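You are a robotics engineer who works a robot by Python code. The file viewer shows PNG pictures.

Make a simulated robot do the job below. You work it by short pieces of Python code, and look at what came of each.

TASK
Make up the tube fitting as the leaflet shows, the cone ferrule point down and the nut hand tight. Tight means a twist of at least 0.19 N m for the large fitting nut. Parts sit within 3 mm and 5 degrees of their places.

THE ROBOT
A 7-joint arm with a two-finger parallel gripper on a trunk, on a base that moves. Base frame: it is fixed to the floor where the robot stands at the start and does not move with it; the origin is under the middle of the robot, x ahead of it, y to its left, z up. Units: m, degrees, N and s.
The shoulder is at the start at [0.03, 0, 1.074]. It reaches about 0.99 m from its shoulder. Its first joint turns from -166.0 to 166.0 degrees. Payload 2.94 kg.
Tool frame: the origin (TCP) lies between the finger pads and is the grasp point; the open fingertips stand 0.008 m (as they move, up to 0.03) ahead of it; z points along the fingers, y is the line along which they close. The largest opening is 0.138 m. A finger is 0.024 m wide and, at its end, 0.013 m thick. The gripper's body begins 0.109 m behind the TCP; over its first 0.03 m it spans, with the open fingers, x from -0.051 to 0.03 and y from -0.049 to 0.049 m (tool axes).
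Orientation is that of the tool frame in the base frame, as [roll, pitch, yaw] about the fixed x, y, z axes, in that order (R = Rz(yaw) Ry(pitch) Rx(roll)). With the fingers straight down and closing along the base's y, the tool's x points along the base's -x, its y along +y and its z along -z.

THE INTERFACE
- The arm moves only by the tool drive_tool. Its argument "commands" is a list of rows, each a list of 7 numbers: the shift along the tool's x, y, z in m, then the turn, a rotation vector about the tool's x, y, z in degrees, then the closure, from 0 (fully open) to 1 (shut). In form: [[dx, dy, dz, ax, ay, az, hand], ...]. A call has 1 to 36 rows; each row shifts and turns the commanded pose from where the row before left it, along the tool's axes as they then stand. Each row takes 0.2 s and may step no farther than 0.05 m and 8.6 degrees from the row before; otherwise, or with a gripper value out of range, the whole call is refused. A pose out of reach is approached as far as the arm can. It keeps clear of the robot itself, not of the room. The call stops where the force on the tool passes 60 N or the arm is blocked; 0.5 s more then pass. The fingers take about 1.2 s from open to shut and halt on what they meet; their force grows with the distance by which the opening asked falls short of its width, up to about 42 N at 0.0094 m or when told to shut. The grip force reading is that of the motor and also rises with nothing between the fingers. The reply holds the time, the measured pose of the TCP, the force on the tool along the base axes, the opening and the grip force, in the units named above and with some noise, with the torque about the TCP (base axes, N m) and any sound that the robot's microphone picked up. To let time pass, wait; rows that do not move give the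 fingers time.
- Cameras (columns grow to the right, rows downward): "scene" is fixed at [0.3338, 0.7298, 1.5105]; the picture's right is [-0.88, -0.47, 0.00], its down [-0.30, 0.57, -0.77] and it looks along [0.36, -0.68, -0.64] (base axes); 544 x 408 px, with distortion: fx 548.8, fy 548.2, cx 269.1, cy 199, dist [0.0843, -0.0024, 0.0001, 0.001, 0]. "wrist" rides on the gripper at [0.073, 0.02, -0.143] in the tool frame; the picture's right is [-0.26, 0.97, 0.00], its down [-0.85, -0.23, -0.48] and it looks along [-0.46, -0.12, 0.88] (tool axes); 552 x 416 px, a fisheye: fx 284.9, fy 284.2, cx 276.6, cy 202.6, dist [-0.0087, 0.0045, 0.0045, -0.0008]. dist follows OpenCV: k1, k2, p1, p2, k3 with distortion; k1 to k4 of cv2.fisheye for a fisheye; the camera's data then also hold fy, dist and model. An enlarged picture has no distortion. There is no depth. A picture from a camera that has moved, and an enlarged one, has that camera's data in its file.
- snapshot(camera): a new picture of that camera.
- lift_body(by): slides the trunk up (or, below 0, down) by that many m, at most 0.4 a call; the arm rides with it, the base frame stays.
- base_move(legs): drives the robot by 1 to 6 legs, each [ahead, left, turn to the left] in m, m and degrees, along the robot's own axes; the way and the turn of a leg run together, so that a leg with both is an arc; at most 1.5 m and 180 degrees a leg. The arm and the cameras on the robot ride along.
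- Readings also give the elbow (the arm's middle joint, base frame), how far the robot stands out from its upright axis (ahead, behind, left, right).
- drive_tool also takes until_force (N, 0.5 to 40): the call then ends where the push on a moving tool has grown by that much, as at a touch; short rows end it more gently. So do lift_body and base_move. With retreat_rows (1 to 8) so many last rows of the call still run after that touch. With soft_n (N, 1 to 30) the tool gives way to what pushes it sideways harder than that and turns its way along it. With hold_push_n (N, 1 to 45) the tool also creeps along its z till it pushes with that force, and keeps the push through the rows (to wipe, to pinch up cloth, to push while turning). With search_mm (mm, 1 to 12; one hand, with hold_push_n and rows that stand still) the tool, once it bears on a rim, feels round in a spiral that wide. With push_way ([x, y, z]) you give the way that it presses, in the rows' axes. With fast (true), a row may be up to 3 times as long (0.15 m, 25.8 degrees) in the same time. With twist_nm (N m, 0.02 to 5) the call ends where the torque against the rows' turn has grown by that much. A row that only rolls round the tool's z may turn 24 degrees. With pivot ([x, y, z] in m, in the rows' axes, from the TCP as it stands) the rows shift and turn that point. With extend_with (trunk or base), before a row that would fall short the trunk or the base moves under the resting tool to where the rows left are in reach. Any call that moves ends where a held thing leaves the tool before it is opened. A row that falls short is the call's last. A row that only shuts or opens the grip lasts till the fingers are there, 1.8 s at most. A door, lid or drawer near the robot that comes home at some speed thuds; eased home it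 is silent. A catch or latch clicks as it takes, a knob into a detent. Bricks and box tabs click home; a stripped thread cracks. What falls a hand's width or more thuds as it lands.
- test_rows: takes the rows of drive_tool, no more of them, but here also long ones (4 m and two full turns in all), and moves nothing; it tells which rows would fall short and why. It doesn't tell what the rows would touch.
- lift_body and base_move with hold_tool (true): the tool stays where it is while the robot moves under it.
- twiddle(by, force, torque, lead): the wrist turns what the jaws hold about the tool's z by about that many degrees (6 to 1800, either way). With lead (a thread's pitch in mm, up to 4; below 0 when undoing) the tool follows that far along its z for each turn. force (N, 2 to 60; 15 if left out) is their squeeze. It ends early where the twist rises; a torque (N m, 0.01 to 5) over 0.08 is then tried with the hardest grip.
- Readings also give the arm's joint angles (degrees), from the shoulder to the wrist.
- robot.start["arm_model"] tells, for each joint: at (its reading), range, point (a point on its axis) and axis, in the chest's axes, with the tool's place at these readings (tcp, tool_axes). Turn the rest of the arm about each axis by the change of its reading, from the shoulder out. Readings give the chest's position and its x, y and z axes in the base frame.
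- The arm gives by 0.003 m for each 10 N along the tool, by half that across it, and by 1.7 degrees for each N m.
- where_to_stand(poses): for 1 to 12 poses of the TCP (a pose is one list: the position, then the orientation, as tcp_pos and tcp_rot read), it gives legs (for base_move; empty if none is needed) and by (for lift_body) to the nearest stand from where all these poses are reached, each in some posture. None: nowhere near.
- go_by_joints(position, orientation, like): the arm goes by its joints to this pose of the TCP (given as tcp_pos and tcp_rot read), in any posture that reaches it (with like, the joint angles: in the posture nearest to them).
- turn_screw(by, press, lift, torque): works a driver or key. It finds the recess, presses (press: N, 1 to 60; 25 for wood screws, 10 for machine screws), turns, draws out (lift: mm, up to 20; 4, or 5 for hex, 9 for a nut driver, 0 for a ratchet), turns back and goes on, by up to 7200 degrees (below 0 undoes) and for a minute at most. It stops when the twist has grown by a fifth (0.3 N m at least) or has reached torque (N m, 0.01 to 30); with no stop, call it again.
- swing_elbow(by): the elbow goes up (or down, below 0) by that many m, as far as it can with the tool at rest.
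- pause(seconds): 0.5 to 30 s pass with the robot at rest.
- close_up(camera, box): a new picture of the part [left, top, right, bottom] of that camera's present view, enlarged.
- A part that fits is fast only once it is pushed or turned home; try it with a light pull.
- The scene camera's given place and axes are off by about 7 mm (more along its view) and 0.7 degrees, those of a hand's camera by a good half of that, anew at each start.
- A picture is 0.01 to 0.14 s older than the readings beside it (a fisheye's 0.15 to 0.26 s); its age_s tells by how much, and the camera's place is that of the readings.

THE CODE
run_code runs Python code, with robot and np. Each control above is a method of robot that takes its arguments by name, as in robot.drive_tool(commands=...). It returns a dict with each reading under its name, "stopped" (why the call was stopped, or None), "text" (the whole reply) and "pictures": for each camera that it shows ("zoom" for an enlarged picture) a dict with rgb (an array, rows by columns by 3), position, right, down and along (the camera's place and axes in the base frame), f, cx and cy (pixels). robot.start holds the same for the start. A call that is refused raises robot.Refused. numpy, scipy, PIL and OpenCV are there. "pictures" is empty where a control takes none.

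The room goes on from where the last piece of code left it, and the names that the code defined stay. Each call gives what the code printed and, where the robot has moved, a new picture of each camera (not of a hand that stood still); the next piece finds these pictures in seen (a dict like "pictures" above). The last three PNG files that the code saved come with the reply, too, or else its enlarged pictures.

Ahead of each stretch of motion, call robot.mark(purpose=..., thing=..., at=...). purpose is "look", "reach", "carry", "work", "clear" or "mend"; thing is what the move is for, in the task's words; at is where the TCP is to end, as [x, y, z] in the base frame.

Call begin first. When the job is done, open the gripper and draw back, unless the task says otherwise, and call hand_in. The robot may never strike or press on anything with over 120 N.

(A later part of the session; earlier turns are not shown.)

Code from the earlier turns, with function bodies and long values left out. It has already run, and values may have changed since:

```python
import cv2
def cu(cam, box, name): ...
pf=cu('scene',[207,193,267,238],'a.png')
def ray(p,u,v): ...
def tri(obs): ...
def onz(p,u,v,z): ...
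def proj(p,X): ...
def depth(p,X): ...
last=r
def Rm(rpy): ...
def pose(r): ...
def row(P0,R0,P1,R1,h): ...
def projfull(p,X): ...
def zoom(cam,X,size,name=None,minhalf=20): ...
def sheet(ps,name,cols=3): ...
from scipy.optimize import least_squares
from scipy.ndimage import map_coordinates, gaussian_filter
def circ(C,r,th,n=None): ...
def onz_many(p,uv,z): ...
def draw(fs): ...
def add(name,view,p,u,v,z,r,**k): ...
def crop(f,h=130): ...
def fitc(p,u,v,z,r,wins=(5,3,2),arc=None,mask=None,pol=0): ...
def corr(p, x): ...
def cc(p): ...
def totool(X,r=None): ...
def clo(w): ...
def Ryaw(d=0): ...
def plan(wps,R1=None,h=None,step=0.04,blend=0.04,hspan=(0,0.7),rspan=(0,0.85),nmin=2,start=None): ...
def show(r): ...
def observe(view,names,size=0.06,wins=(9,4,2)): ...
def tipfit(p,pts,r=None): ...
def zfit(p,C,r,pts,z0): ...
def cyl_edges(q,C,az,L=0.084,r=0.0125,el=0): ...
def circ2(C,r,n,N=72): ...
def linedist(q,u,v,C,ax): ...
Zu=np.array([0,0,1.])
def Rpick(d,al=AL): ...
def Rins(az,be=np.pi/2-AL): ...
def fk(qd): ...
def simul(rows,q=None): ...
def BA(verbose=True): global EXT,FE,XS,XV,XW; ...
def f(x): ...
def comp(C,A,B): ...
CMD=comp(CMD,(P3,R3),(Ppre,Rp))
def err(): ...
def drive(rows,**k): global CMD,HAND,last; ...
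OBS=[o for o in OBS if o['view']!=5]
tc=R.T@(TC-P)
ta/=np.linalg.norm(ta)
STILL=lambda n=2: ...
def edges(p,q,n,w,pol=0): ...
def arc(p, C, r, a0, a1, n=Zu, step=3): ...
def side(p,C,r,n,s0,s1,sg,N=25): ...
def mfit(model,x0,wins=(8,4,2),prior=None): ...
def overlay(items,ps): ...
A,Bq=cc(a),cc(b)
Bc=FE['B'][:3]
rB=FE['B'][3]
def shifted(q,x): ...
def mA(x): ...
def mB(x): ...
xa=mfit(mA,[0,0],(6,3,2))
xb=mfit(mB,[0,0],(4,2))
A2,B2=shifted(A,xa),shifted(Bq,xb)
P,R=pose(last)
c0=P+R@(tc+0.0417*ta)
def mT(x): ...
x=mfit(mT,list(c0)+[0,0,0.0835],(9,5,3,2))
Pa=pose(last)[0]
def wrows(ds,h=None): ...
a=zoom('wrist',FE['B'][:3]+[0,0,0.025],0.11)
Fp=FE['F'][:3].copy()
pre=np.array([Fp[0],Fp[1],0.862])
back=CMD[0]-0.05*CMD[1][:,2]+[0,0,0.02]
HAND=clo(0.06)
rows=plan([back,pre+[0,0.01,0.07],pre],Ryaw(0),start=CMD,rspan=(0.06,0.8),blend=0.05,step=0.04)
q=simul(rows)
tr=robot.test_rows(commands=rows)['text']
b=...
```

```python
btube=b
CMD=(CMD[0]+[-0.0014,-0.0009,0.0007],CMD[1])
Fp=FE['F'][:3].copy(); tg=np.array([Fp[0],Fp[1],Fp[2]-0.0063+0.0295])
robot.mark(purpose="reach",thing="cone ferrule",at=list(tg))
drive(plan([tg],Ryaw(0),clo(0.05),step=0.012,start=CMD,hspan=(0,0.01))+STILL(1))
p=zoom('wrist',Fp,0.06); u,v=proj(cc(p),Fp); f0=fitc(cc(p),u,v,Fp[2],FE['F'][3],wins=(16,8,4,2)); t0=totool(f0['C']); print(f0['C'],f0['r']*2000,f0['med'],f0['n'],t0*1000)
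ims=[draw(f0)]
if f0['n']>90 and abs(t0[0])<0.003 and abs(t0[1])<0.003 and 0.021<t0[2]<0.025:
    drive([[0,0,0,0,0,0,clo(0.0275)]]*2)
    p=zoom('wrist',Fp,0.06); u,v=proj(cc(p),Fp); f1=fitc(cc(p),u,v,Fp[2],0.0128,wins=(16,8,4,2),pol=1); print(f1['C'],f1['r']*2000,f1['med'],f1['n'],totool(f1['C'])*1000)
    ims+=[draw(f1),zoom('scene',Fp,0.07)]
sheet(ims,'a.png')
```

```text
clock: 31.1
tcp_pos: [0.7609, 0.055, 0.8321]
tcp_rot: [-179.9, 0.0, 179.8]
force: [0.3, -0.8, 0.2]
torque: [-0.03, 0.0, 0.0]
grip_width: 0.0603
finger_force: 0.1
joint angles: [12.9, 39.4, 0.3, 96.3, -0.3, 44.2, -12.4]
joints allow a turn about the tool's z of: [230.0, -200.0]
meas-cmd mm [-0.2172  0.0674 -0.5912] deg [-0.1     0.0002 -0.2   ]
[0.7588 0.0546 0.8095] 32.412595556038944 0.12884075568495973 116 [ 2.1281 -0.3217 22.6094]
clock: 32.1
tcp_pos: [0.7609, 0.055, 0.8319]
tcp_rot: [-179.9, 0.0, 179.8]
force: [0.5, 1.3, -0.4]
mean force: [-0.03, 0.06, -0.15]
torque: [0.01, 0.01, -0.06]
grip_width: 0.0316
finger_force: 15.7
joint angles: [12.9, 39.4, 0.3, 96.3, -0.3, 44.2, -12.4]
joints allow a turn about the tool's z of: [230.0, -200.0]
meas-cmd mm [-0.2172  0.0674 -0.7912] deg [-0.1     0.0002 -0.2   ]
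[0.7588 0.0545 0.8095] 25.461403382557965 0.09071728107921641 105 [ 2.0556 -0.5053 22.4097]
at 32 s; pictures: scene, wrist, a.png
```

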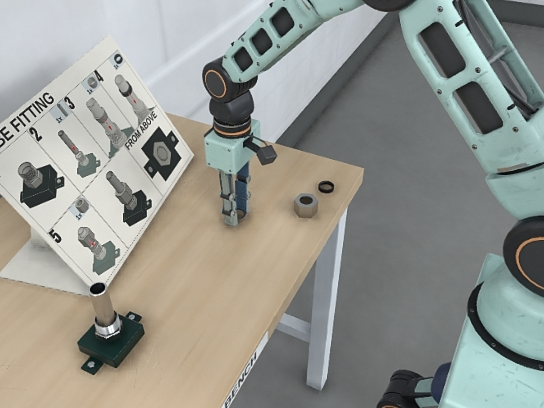

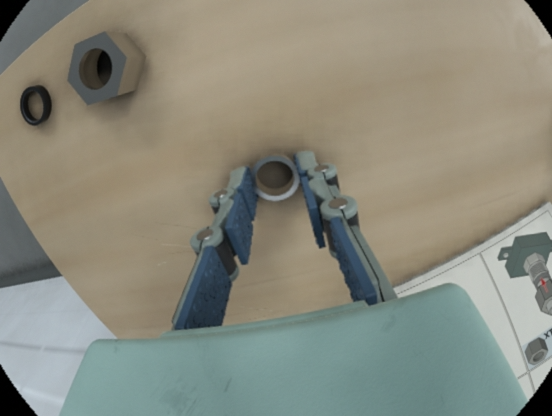

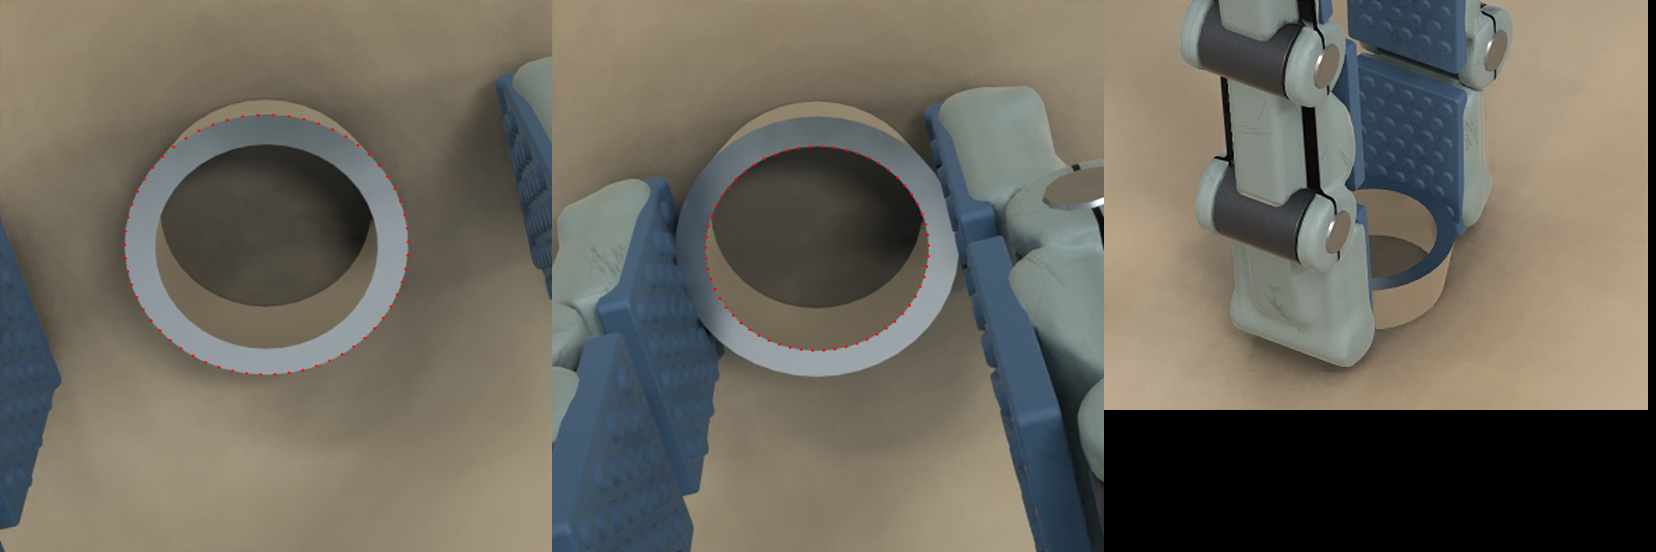

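```python
s=ims[2]; Sq=cc(s)
def mF(x): C=np.array([x[0],x[1],Fp[2]]); return [(Sq,arc(Sq,C,0.01275,0,110),0),(Sq,arc(Sq,C,0.0162,0,60),0),(Sq,arc(Sq,C,0.01275,120,200),0)]
x=mfit(mF,Fp[:2],(8,4,2)); print(x,Fp)
print('start',fitc(cc(pf),273.8,189.2,Fp[2],0.0127)['C'])
o6=[o for o in OBS if o['view']==6 and o['name']=='F'][0]; print('view6',onz(cc(o6['p']),*o6['uv'],Fp[2]))
for pp in (o6['p'],p): print({k:v for k,v in pp.items() if k not in('rgb','_g')})
P,R=pose(last); print(R.T@(p['position']-P))
im=overlay(mF(x),[s])[0]
for sx in(-1,1):
  for sy in(-1,1):
    for zz in (0.0295,-0.003):
      w=proj(Sq,P+R@[sx*0.012,sy*0.0158,zz]); cv2.circle(im,(int(w[0]),int(w[1])),2,(255,255,0),-1)
sheet([cv2.resize(im,None,fx=2,fy=2,interpolation=cv2.INTER_CUBIC)],'a.png')
```

```text
fit med 0.18 inl 83 / 84
[0.761  0.0548] [0.7611 0.0549 0.8095]
start [0.761  0.055  0.8095]
view6 [0.7607 0.0555 0.8095]
{'position': array([0.6884, 0.0741, 1.0047]), 'right': array([0.2634, 0.9647, 0.0012]), 'down': array([ 0.8475, -0.232 ,  0.4775]), 'along': array([ 0.4608, -0.1247, -0.8787]), 'f': 1856.2, 'cx': 272.8, 'cy': 519.9, 'age_s': 0.234, 'cam': 'wrist'}
{'position': array([0.6877, 0.0751, 0.9746]), 'right': array([ 0.2657,  0.9641, -0.0008]), 'down': array([ 0.8472, -0.2331,  0.4776]), 'along': array([ 0.4602, -0.1275, -0.8786]), 'f': 1627.9, 'cx': 273.6, 'cy': 386.5, 'age_s': 0.233, 'cam': 'wrist'}
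[ 0.0733  0.0196 -0.1427]
at 32 s; pictures: a.png
```

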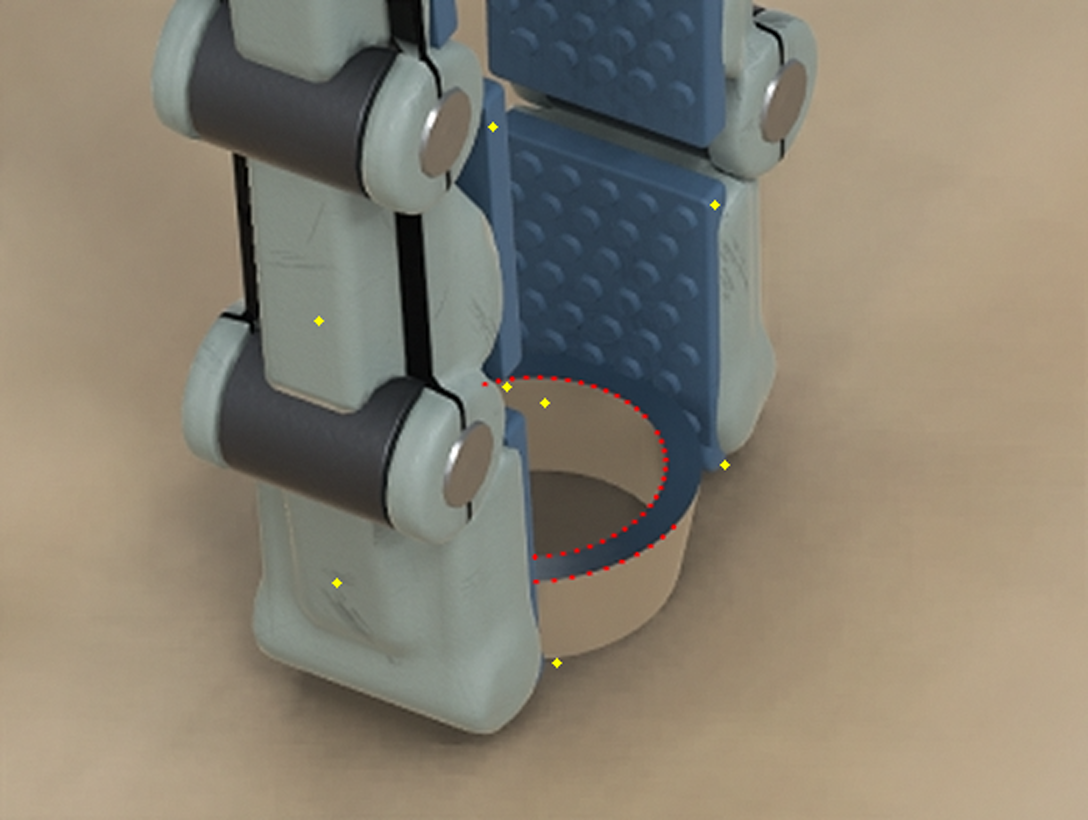

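```python
tF=totool(f1['C']); HF=0.0117
Bc=FE['B'][:3]; ZTOP=Bc[2]-0.0198+0.0834
q=cc(btube); u,v=proj(q,[Bc[0],Bc[1],ZTOP]); ft=fitc(q,u,v,ZTOP,0.0103,wins=(10,4,2),pol=1); print(ft['C'],ft['r']*2000,ft['med'])
TT=ft['C'].copy()
CMD=(pose(last)[0],CMD[1])
tg=TT+[0,0,0.006+HF]-Ryaw(0)@tF
robot.mark(purpose="carry",thing="cone ferrule",at=[tg[0],tg[1],Bc[2]+0.031])
drive(plan([[CMD[0][0],CMD[0][1]+0.005,0.99],[tg[0],tg[1],1.015],tg],Ryaw(0),start=CMD,blend=0.07)+STILL(3))
a=zoom('wrist',TT+[0,0,0.01],0.055); b=zoom('scene',TT+[0,0,0.005],0.06)
sheet([a,b],'a.png')
```

```text
[0.7867 0.387  0.9224] 20.585444459578934 0.10074713651616347
clock: 36.6
tcp_pos: [0.7897, 0.3871, 0.961]
tcp_rot: [-179.9, 0.0, 179.8]
force: [-0.1, -0.8, -0.5]
mean force: [0.1, 0.59, -0.52]
torque: [-0.03, 0.03, -0.04]
grip_width: 0.0316
finger_force: 15.4
joint angles: [-18.4, 37.6, 5.7, 75.5, -3.8, 67.0, 24.5]
joints allow a turn about the tool's z of: [180.0, -220.0]
meas-cmd mm [ 0.9132 -0.4283 -1.5359] deg [-0.1     0.0002 -0.2   ]
at 37 s; pictures: scene, wrist, a.png
```

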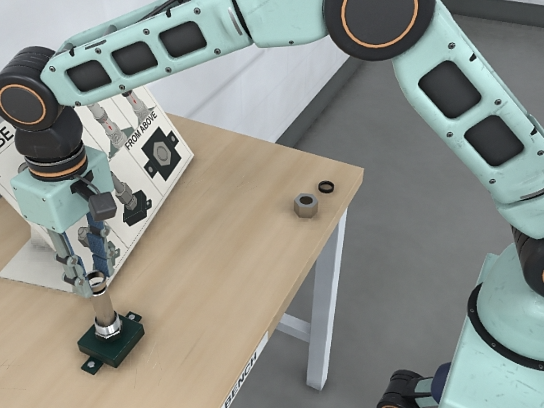

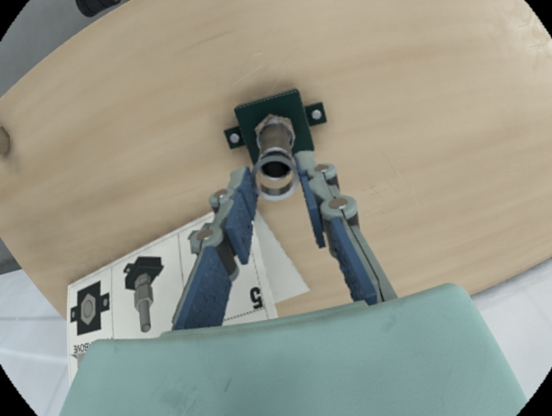

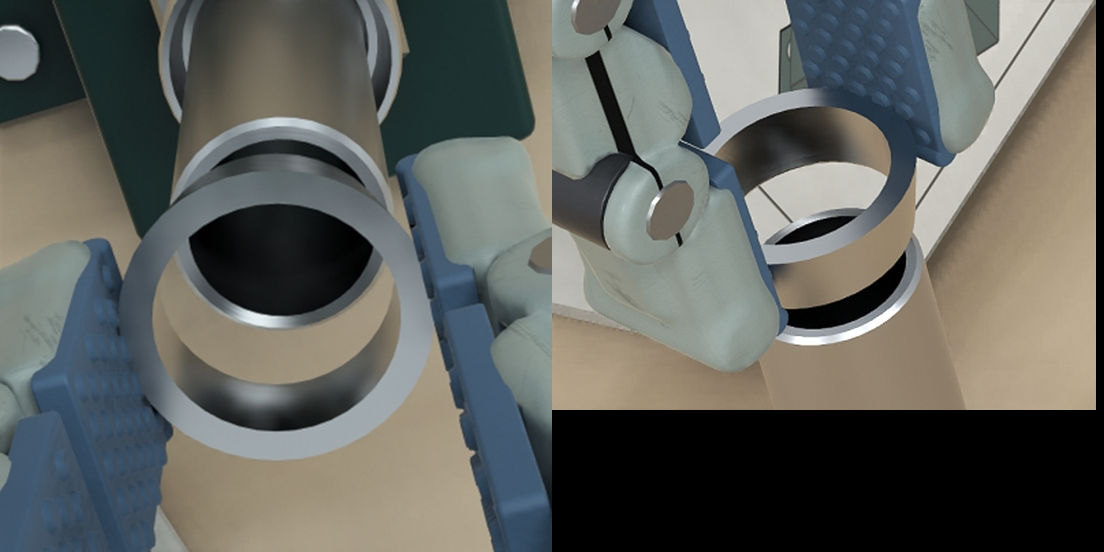

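```python
def sh3(q,x): q=dict(q); q['position']=q['position']+np.array(x[:3]); return q
def nvec(a,b): n=np.array([a*10,b*10,1.]); return n/np.linalg.norm(n)
RT=0.0103
def measF(a,b):
    A,Bq=cc(a),cc(b); P,R=pose(last)
    def m1(x): q=sh3(A,[x[0],x[1],0]); return [(q,arc(q,TT,RT,-35,35),1),(q,arc(q,TT,RT,115,245),1)]
    xa=mfit(m1,[0,0],(16,8,4,2))
    def m2(x): q=shifted(Bq,x); return [(q,arc(q,TT,RT,-40,80),1),(q,arc(q,TT,RT,175,225),1)]
    xb=mfit(m2,[0,0],(4,2)); B2=shifted(Bq,xb)
    def m3(x):
        q=sh3(A,x[:3]); C=P+R@x[3:6]+x[:3]; n=nvec(*x[6:8]); Cb=C-x[8]*n
        return [(q,arc(q,TT,RT,-35,35),1),(q,arc(q,TT,RT,115,245),1),(q,arc(q,C,x[9],0,360,n),0),(q,arc(q,C,x[10],110,250,n),0),(q,arc(q,Cb,x[9],130,230,n),0),
                (B2,arc(B2,C,x[9],-25,235,n),0),(B2,arc(B2,C,x[10],-20,90,n),0),(B2,arc(B2,Cb,x[9],140,225,n),0)]
    x=mfit(m3,[xa[0],xa[1],0]+list(tF)+[0,0,HF,0.01275,0.0162],(10,5,3,2))
    C=P+R@x[3:6]+x[:3]; n=nvec(*x[6:8]); Cb=C-x[8]*n
    print('hand shift',x[:3]*1000,'scene shift',xb*1000,'in tool',x[3:6]*1000,'tilt',np.degrees(x[6:8]*10),'dims',x[8:]*1000); print('bottom - tube top',(Cb-TT)*1000)
    print('wrist only',(P+R@tF+[xa[0],xa[1],-HF]-TT)*1000)
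    sheet([cv2.resize(i,None,fx=1.5,fy=1.5,interpolation=cv2.INTER_CUBIC) for i in overlay(m3(x)+m2(xb),[a,b])],'a.png')
    return Cb-TT
off=measF(a,b)
```

```text
fit med 0.01 inl 68 / 68
  fit med 0.01 inl 54 / 57
  fit med 0.24 inl 177 / 422
hand shift [ 0.2959 -1.0834 -0.197 ] scene shift [-0.1035 -0.116 ] in tool [ 3.9992 -0.2588 20.4706] tilt [-5.0527 -2.3354] dims [10.1046 12.4569 15.3858]
bottom - tube top [ 0.1514 -0.877   7.8495]
wrist only [ 1.1276 -1.5307  4.465 ]
at 37 s; pictures: a.png
```

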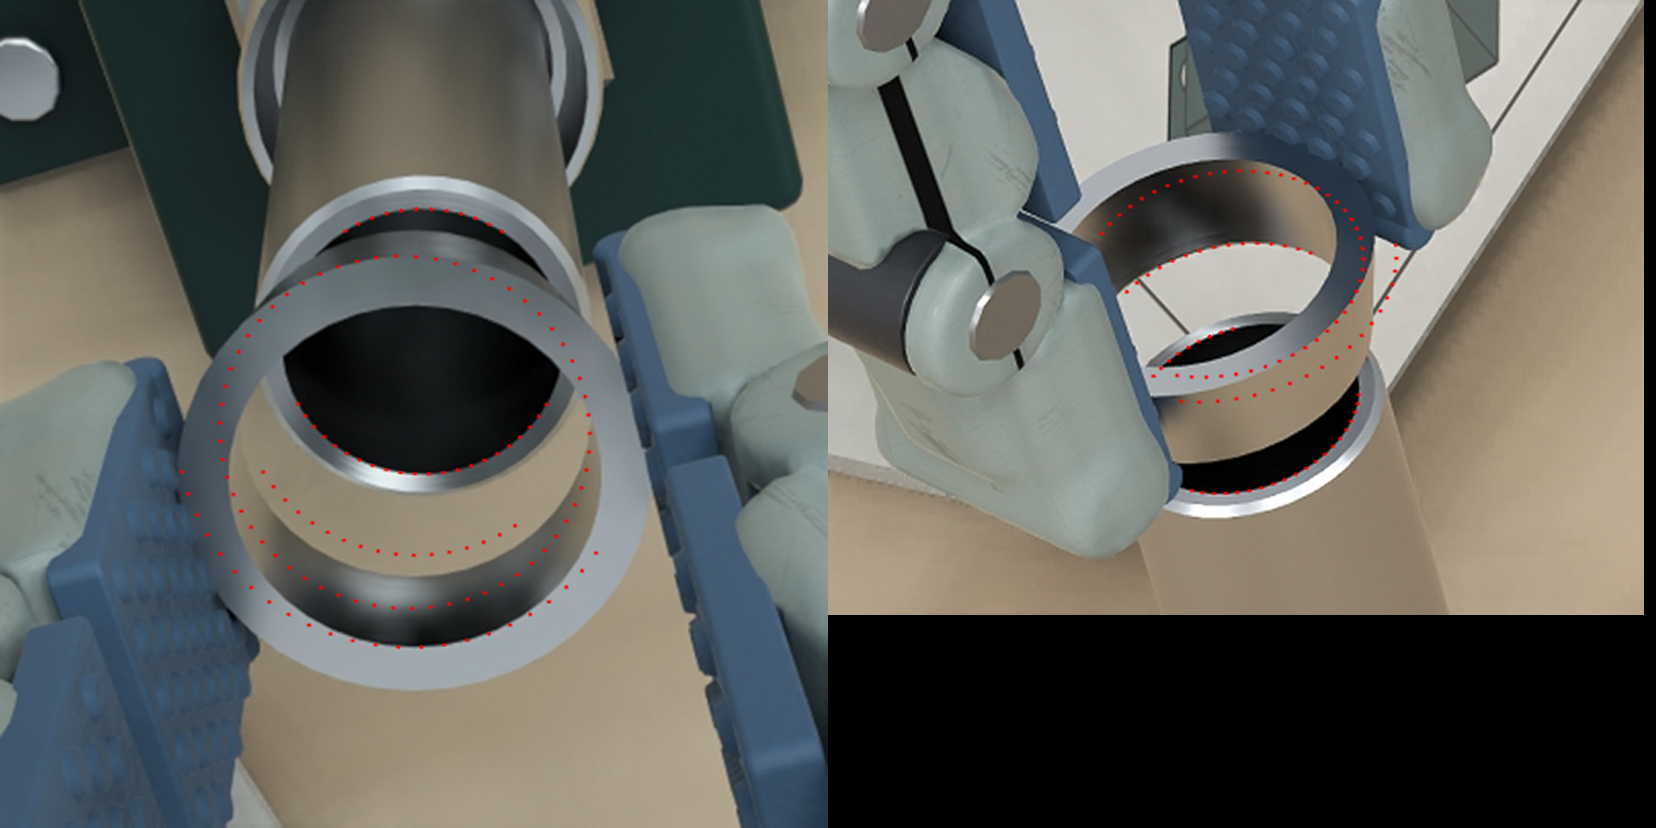

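```python
def camM(q): return np.stack([q['right'],q['down'],q['along']],1)
cF=camM(f1['p']).T@(f1['C']-f1['p']['position'])
A=cc(a); print('expected uv',proj(A,A['position']+camM(A)@cF), 'cam in tool',totool(a['position']))
def measF(a,b,uva=None,uvb=None):
    A,Bq=cc(a),cc(b)
    def m1(x): q=sh3(A,[x[0],x[1],0]); return [(q,arc(q,TT,RT,-35,35),1),(q,arc(q,TT,RT,115,245),1)]
    xa=mfit(m1,[0,0],(16,8,4,2)); A2=sh3(A,[xa[0],xa[1],0])
    def m2(x): q=shifted(Bq,x); return [(q,arc(q,TT,RT,-40,80),1),(q,arc(q,TT,RT,175,225),1)]
    xb=mfit(m2,[0,0],(4,2)); B2=shifted(Bq,xb)
    C0=A2['position']+camM(A)@cF; print('wrist only',(C0-TT-[0,0,HF])*1000)
    if uva: C0,e=tri([(A2,*uva),(B2,*uvb)]); print('tri',(C0-TT-[0,0,HF])*1000,e)
    def m3(x):
        q=sh3(A,x[:3]); C=x[3:6]; n=nvec(*x[6:8]); Cb=C-x[8]*n
        return [(q,arc(q,TT,RT,-35,35),1),(q,arc(q,TT,RT,115,245),1),(q,arc(q,C,x[9],0,360,n),0),(q,arc(q,C,x[10],110,250,n),0),(q,arc(q,Cb,x[9],130,230,n),0),
                (B2,arc(B2,C,x[9],-25,235,n),0),(B2,arc(B2,C,x[10],-20,90,n),0),(B2,arc(B2,Cb,x[9],140,225,n),0)]
    x=mfit(m3,[xa[0],xa[1],0]+list(C0)+[0,0,HF,0.01275,0.0162],(6,3,2))
    C=x[3:6]; n=nvec(*x[6:8]); Cb=C-x[8]*n
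    print('hand shift',x[:3]*1000,'scene shift',xb*1000,'in cam change',(camM(A).T@(C-A['position']-x[:3])-cF)*1000,'tilt',np.degrees(x[6:8]*10),'dims',x[8:]*1000); print('bottom - tube top',(Cb-TT)*1000)
    sheet([cv2.resize(i,None,fx=1.5,fy=1.5,interpolation=cv2.INTER_CUBIC) for i in overlay(m3(x)+m2(xb),[a,b])],'a.png')
    return Cb-TT
off=measF(a,b,(276,317),(801-552,174))
```

```text
expected uv [276.3794 321.2113] cam in tool [ 0.071   0.0194 -0.1437]
  fit med 0.01 inl 68 / 68
  fit med 0.01 inl 54 / 57
wrist only [ 3.0693 -1.5756  5.2953]
tri [ 2.1112 -1.4871  6.1315] [np.float64(0.0001548279189267777), np.float64(0.00015482791892648882)]
  fit med 0.18 inl 403 / 422
hand shift [ 0.2589 -1.0751 -0.091 ] scene shift [-0.1035 -0.116 ] in cam change [-0.0189  0.014  -0.3179] tilt [-0.1479 -0.1675] dims [11.4784 12.6949 16.1405]
bottom - tube top [ 2.9959 -1.5217  5.7046]
at 37 s; pictures: a.png
```

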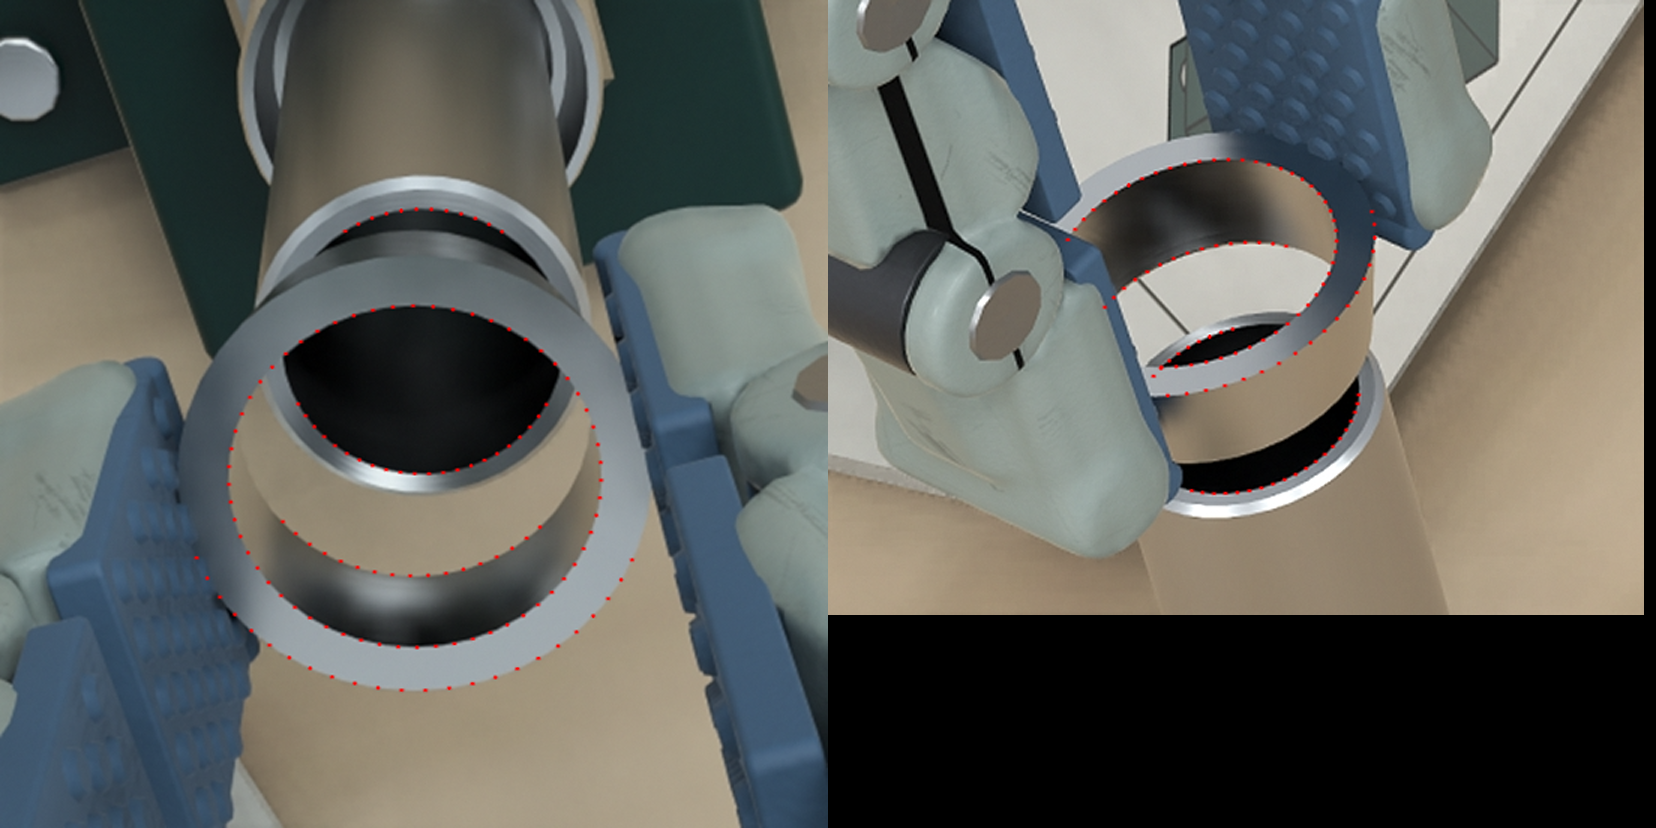

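```python
print(a['position'],a['along'])
a=zoom('wrist',TT+[0,0,0.01],0.055); b=zoom('scene',TT+[0,0,0.005],0.06); print(a['position'],a['along'])
print(robot.snapshot(camera='wrist')['text'])
off=measF(a,b)
```

```text
[0.7188 0.407  1.1047] [ 0.4583 -0.1268 -0.8797]
[0.7188 0.407  1.1047] [ 0.4583 -0.1268 -0.8797]
taken
  fit med 0.01 inl 68 / 68
  fit med 0.01 inl 54 / 57
wrist only [ 3.07   -1.5749  5.2953]
  fit med 0.18 inl 405 / 422
hand shift [ 0.2604 -1.0706 -0.0919] scene shift [-0.1051 -0.1152] in cam change [-0.0206  0.0142 -0.3255] tilt [-0.1551 -0.1758] dims [11.4783 12.6936 16.1411]
bottom - tube top [ 2.995  -1.5163  5.7105]
at 37 s; pictures: a.png
```

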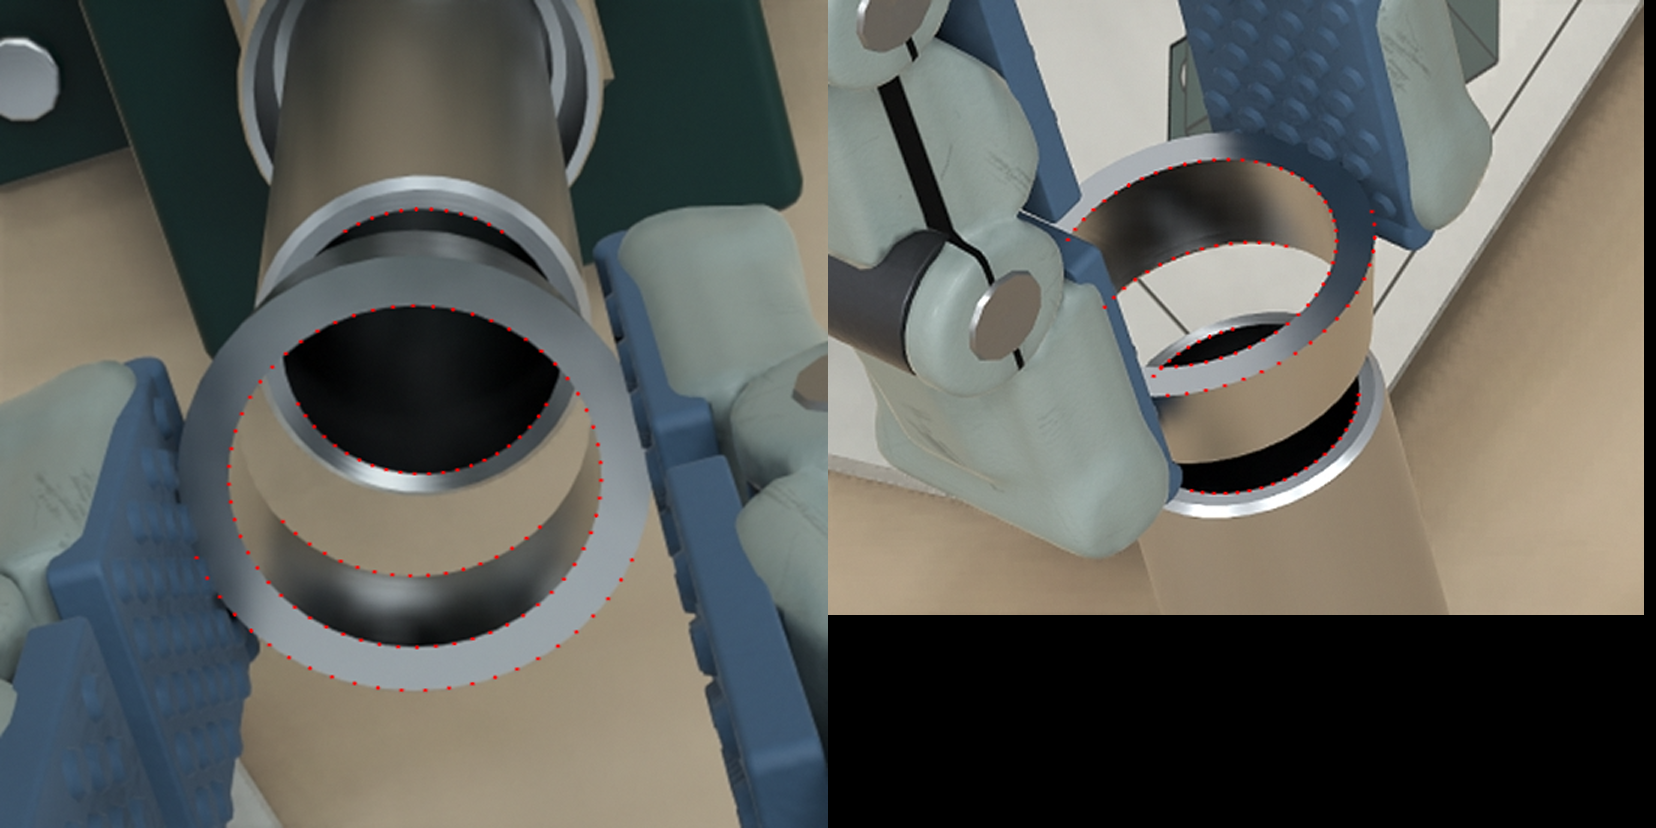

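```python
d=np.array([-off[0],-off[1],-0.0032])
drive(wrows([d/2,d/2])+STILL(2))
a=zoom('wrist',TT+[0,0,0.01],0.055); b=zoom('scene',TT+[0,0,0.005],0.06)
off=measF(a,b)
```

```text
clock: 37.5
tcp_pos: [0.7862, 0.39, 0.96]
tcp_rot: [-179.9, 0.1, 179.8]
force: [0.5, -1.4, -0.3]
mean force: [-0.03, 0.05, -0.3]
torque: [0.01, 0.02, -0.02]
grip_width: 0.0316
finger_force: 15.6
joint angles: [-18.6, 37.4, 5.7, 76.4, -3.8, 66.3, 24.8]
joints allow a turn about the tool's z of: [180.0, -220.0]
meas-cmd mm [0.4082 0.9554 0.6641] deg [-0.1002 -0.0998 -0.2001]
  fit med 0.88 inl 16 / 68
  fit med 0.04 inl 17 / 57
wrist only [-2.3345  0.9452  1.8881]
  fit med 0.18 inl 261 / 422
hand shift [-1.7747 -1.0221  2.76  ] scene shift [-0.0673 -0.1135] in cam change [-0.0419 -0.4599  5.3447] tilt [ 0.0174 -0.1232] dims [11.5291 13.0734 16.6646]
bottom - tube top [-1.0821  0.7277 -0.0818]
at 38 s; pictures: scene, wrist, a.png
```

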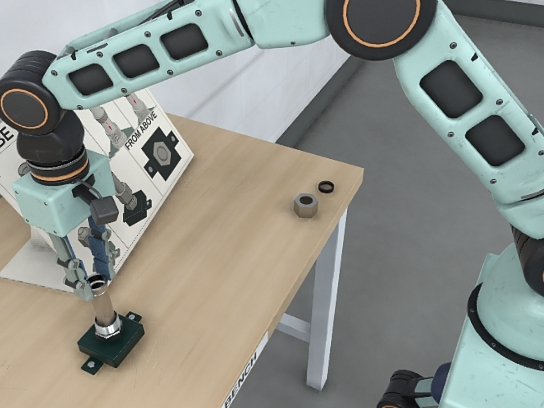

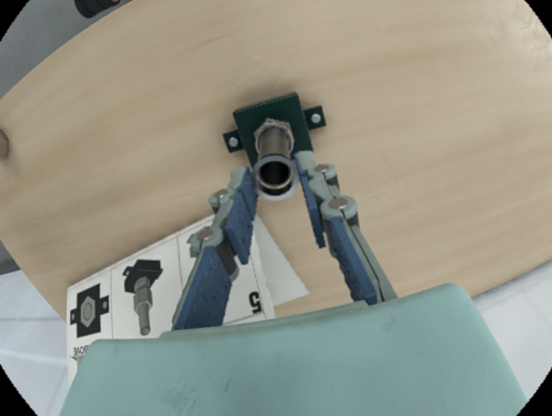

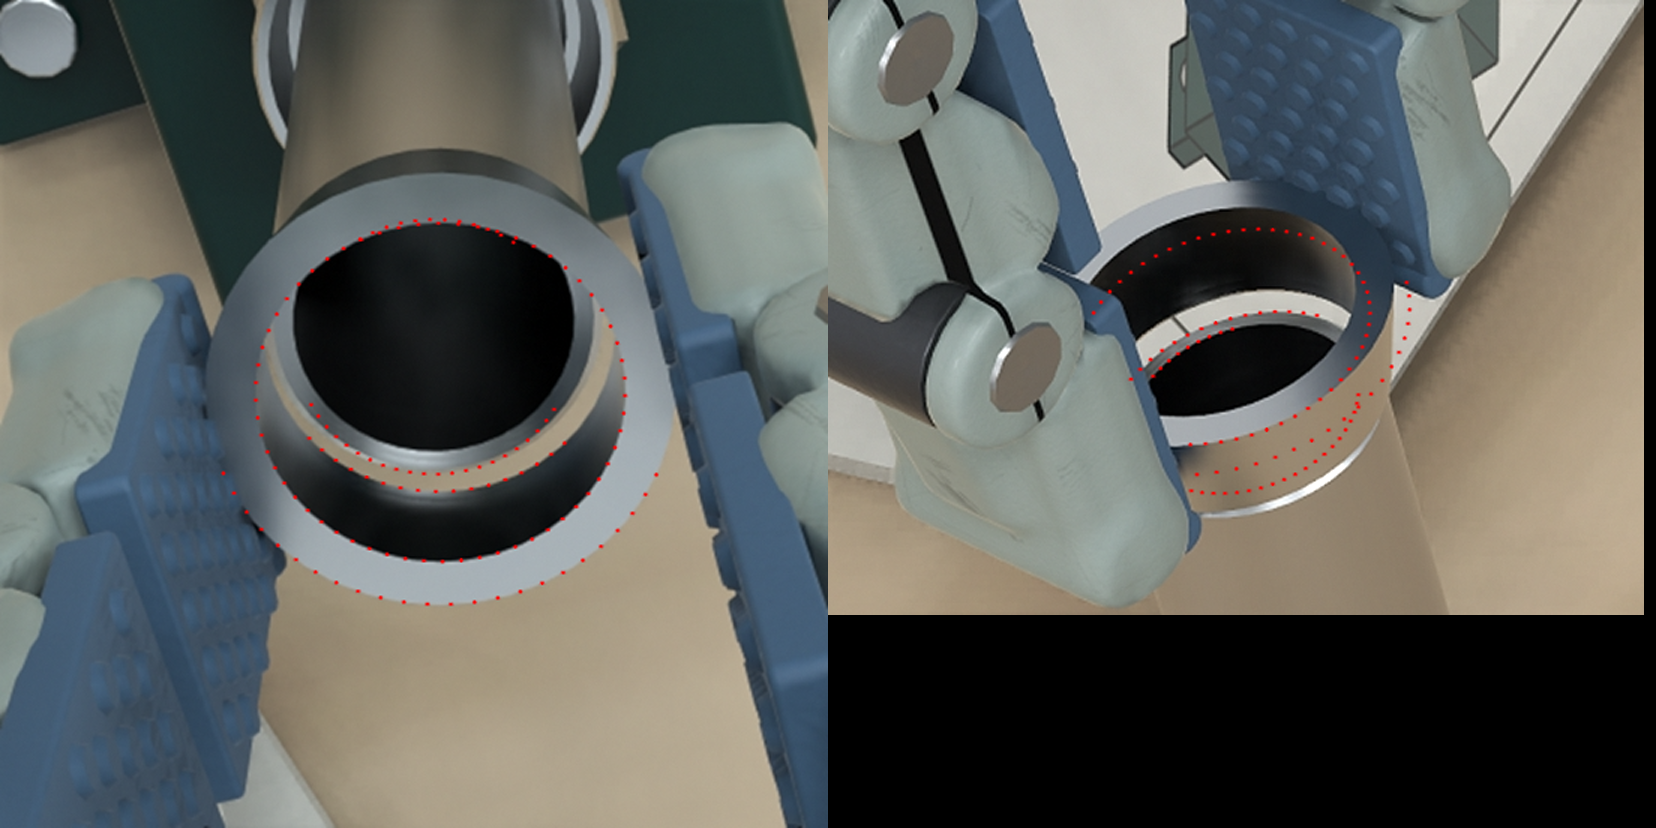

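```python
HF=0.0115
def measF2(a,b,exp):
    A,B2=cc(a),shifted(cc(b),[-0.0001,-0.000115])
    def m(x):
        C=x[:3]; q=dict(A); q['position']=C-camM(A)@(cF+[0,0,-0.0003]); n=Zu; Cb=C-HF*n
        return [(q,arc(q,TT,RT,85,275),1),(q,arc(q,C,0.0127,0,360,n,12),0),(B2,arc(B2,TT,RT,150,230),1),
                (B2,arc(B2,C,0.0127,-20,225,n),0),(B2,arc(B2,C,0.01614,-10,80,n),0),(B2,arc(B2,Cb,0.0127,140,220,n),0)]
    x=mfit(m,TT+exp+[0,0,HF],(7,4,2)); print('bottom - tube top',(x-TT-[0,0,HF])*1000)
    sheet([cv2.resize(i,None,fx=1.3,fy=1.3,interpolation=cv2.INTER_CUBIC) for i in overlay(m(x),[a,b])],'a.png')
    return x-TT-[0,0,HF]
off=measF2(a,b,np.array([0,0,0.0025]))
```

```text
fit med 0.2 inl 254 / 260
bottom - tube top [-0.4306  0.5295  2.8465]
at 38 s; pictures: a.png
```

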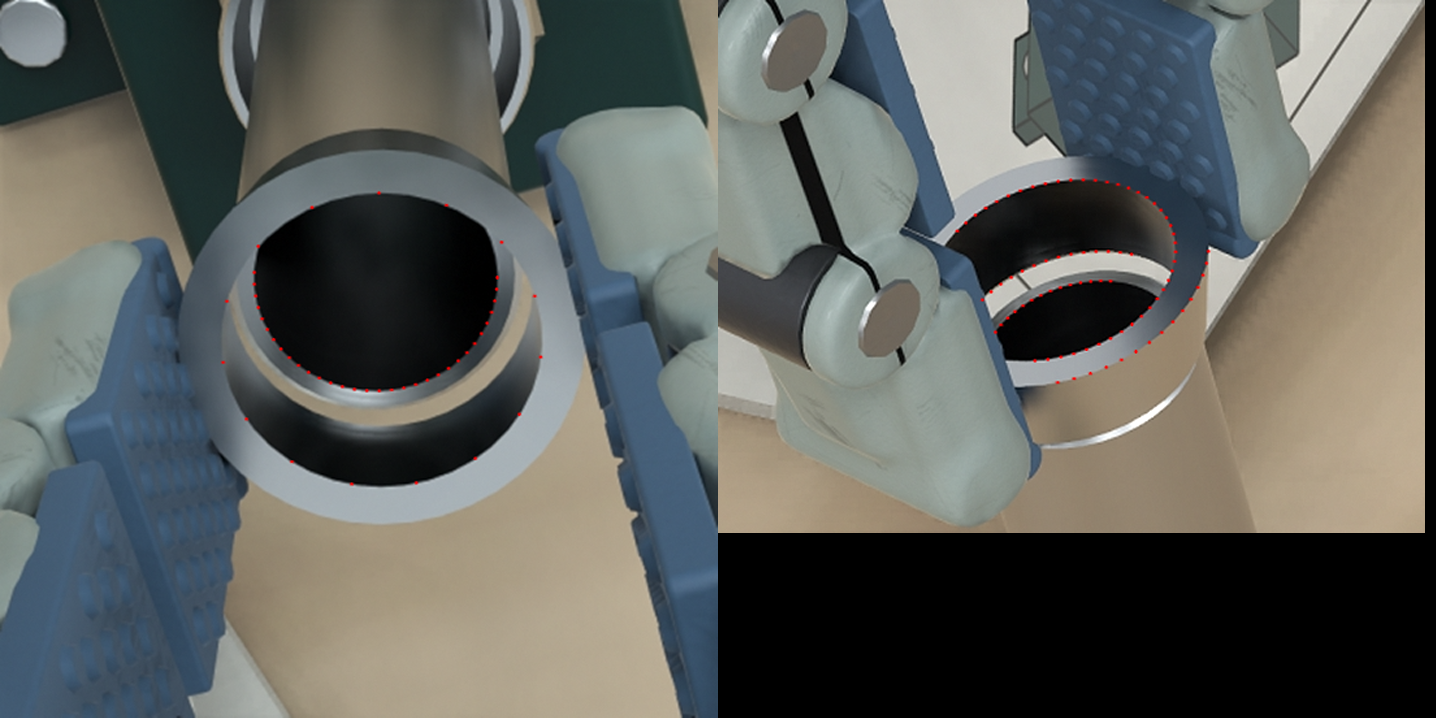

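```python
Pa=pose(last)[0]
robot.mark(purpose="carry",thing="cone ferrule",at=list(Pa-[0,0,0.0695]))
ds=[[0.0003,-0.0004,-0.0015],[0,0,-0.0015],[0,0,-0.0015],[0,0,-0.002],[0,0,-0.003]]+[[-0.00004,0.00007,-0.005]]*11+[[0,0,-0.003],[0,0,-0.002]]
print(np.sum(ds,0))
drive(wrows(ds)+STILL(2),until_force=5)
print('moved',(pose(last)[0]-Pa)*1000)
X=pose(last)[0]-[0,0,0.022]
a=zoom('wrist',X+[0,0,0.02],0.08); b=zoom('scene',X+[0,0,0.01],0.08)
sheet([a,b],'a.png')
```

```text
[-0.0001  0.0004 -0.0695]
clock: 41.7
tcp_pos: [0.7868, 0.39, 0.8904]
tcp_rot: [-179.9, 0.0, 179.8]
force: [-0.2, 0.5, 0.2]
mean force: [0.03, 0.27, 0.0]
torque: [-0.01, 0.0, 0.0]
grip_width: 0.0316
finger_force: 15.3
joint angles: [-18.9, 42.0, 5.3, 80.3, -4.2, 57.9, 25.2]
joints allow a turn about the tool's z of: [180.0, -230.0]
meas-cmd mm [1.1482 0.5854 0.5641] deg [-0.1     0.0002 -0.2   ]
moved [  0.6   0.  -69.6]
at 42 s; pictures: scene, wrist, a.png
```

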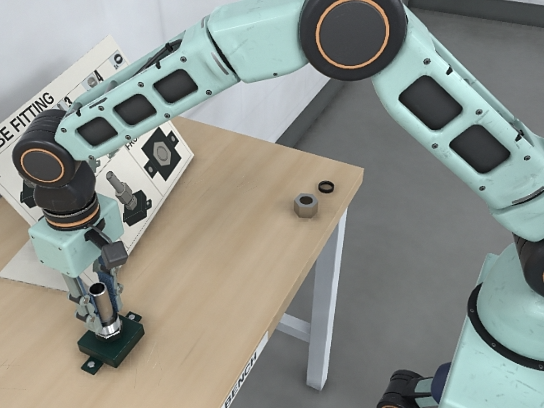

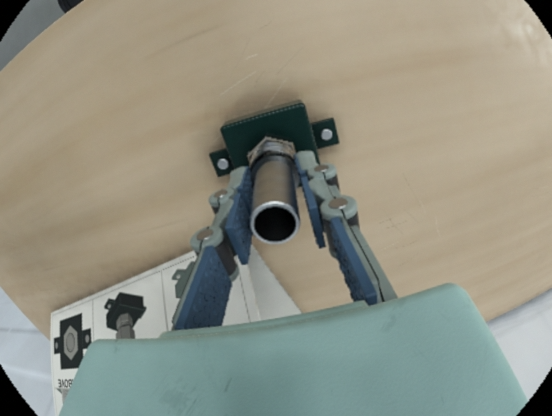

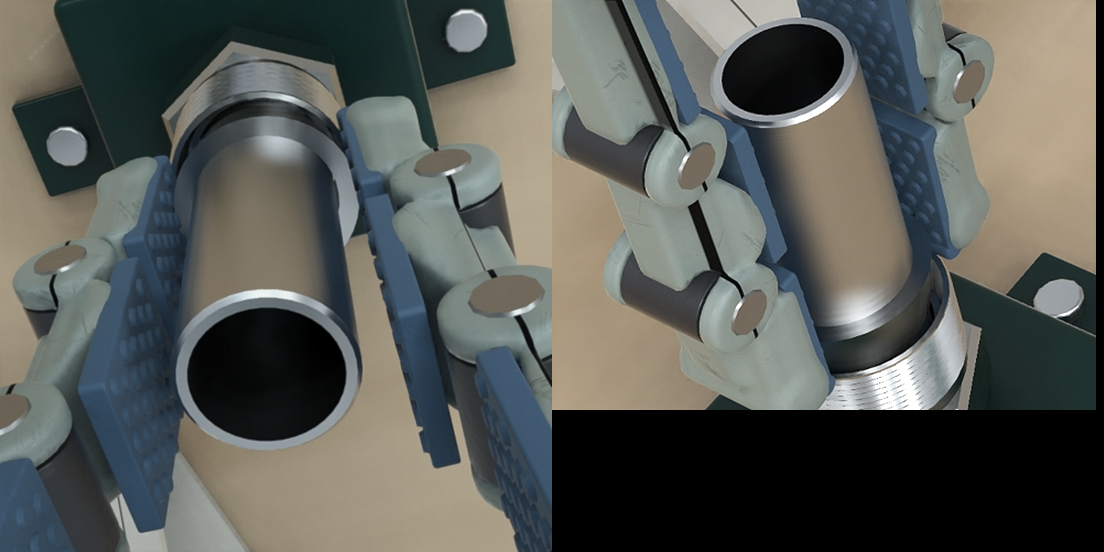

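```python
CMD_F=CMD
robot.mark(purpose="clear",thing="cone ferrule",at=list(CMD[0]+[0,0,0.08]))
drive([[0,0,0,0,0,0,clo(0.052)]])
Rp_=FE['R'][:3].copy(); pre=np.array([Rp_[0],Rp_[1],0.85])
robot.mark(purpose="reach",thing="back ferrule (black ring)",at=[Rp_[0],Rp_[1],0.829])
drive(plan([[CMD[0][0],CMD[0][1],1.01],[pre[0],pre[1],0.94],pre],Ryaw(0),start=CMD,blend=0.05)+STILL(2))
p=zoom('wrist',Rp_,0.06); u,v=proj(cc(p),Rp_); f0=fitc(cc(p),u,v,Rp_[2],FE['R'][3],wins=(20,8,4,2),pol=1,arc=[(-100,70)]); print(f0['C'],f0['r']*2000,f0['med'],f0['n'],totool(f0['C'])*1000)
s=zoom('scene',Rp_+[0,0,0.015],0.08); btube=zoom('scene',Bc+[0,0,0.025],0.09)
sheet([draw(f0),s,btube],'a.png')
```

```text
clock: 42.5
tcp_pos: [0.7868, 0.39, 0.8904]
tcp_rot: [-179.9, 0.0, 179.8]
force: [0.4, -0.4, 0.1]
mean force: [0.08, 0.11, 0.17]
torque: [0.0, -0.01, 0.0]
grip_width: 0.0518
finger_force: 0.0
joint angles: [-18.9, 42.0, 5.3, 80.3, -4.2, 57.9, 25.2]
joints allow a turn about the tool's z of: [180.0, -230.0]
meas-cmd mm [1.1482 0.5854 0.5641] deg [-0.1     0.0002 -0.2   ]
clock: 48.4
tcp_pos: [0.6462, -0.1111, 0.8509]
tcp_rot: [-179.9, 0.0, 179.8]
force: [0.0, 0.6, 0.3]
mean force: [-0.08, -0.04, -0.01]
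torque: [-0.01, 0.03, -0.02]
grip_width: 0.0518
finger_force: 0.0
joint angles: [30.7, 33.0, -5.8, 104.7, 4.7, 42.5, -38.9]
joints allow a turn about the tool's z of: [250.0, -180.0]
meas-cmd mm [0.3186 0.4365 0.9   ] deg [-0.1     0.0002 -0.2   ]
[ 0.6438 -0.1108  0.8046] 32.43665304715084 0.09815222345877965 85 [ 2.4148  0.3793 46.2879]
at 48 s; pictures: scene, wrist, a.png
```

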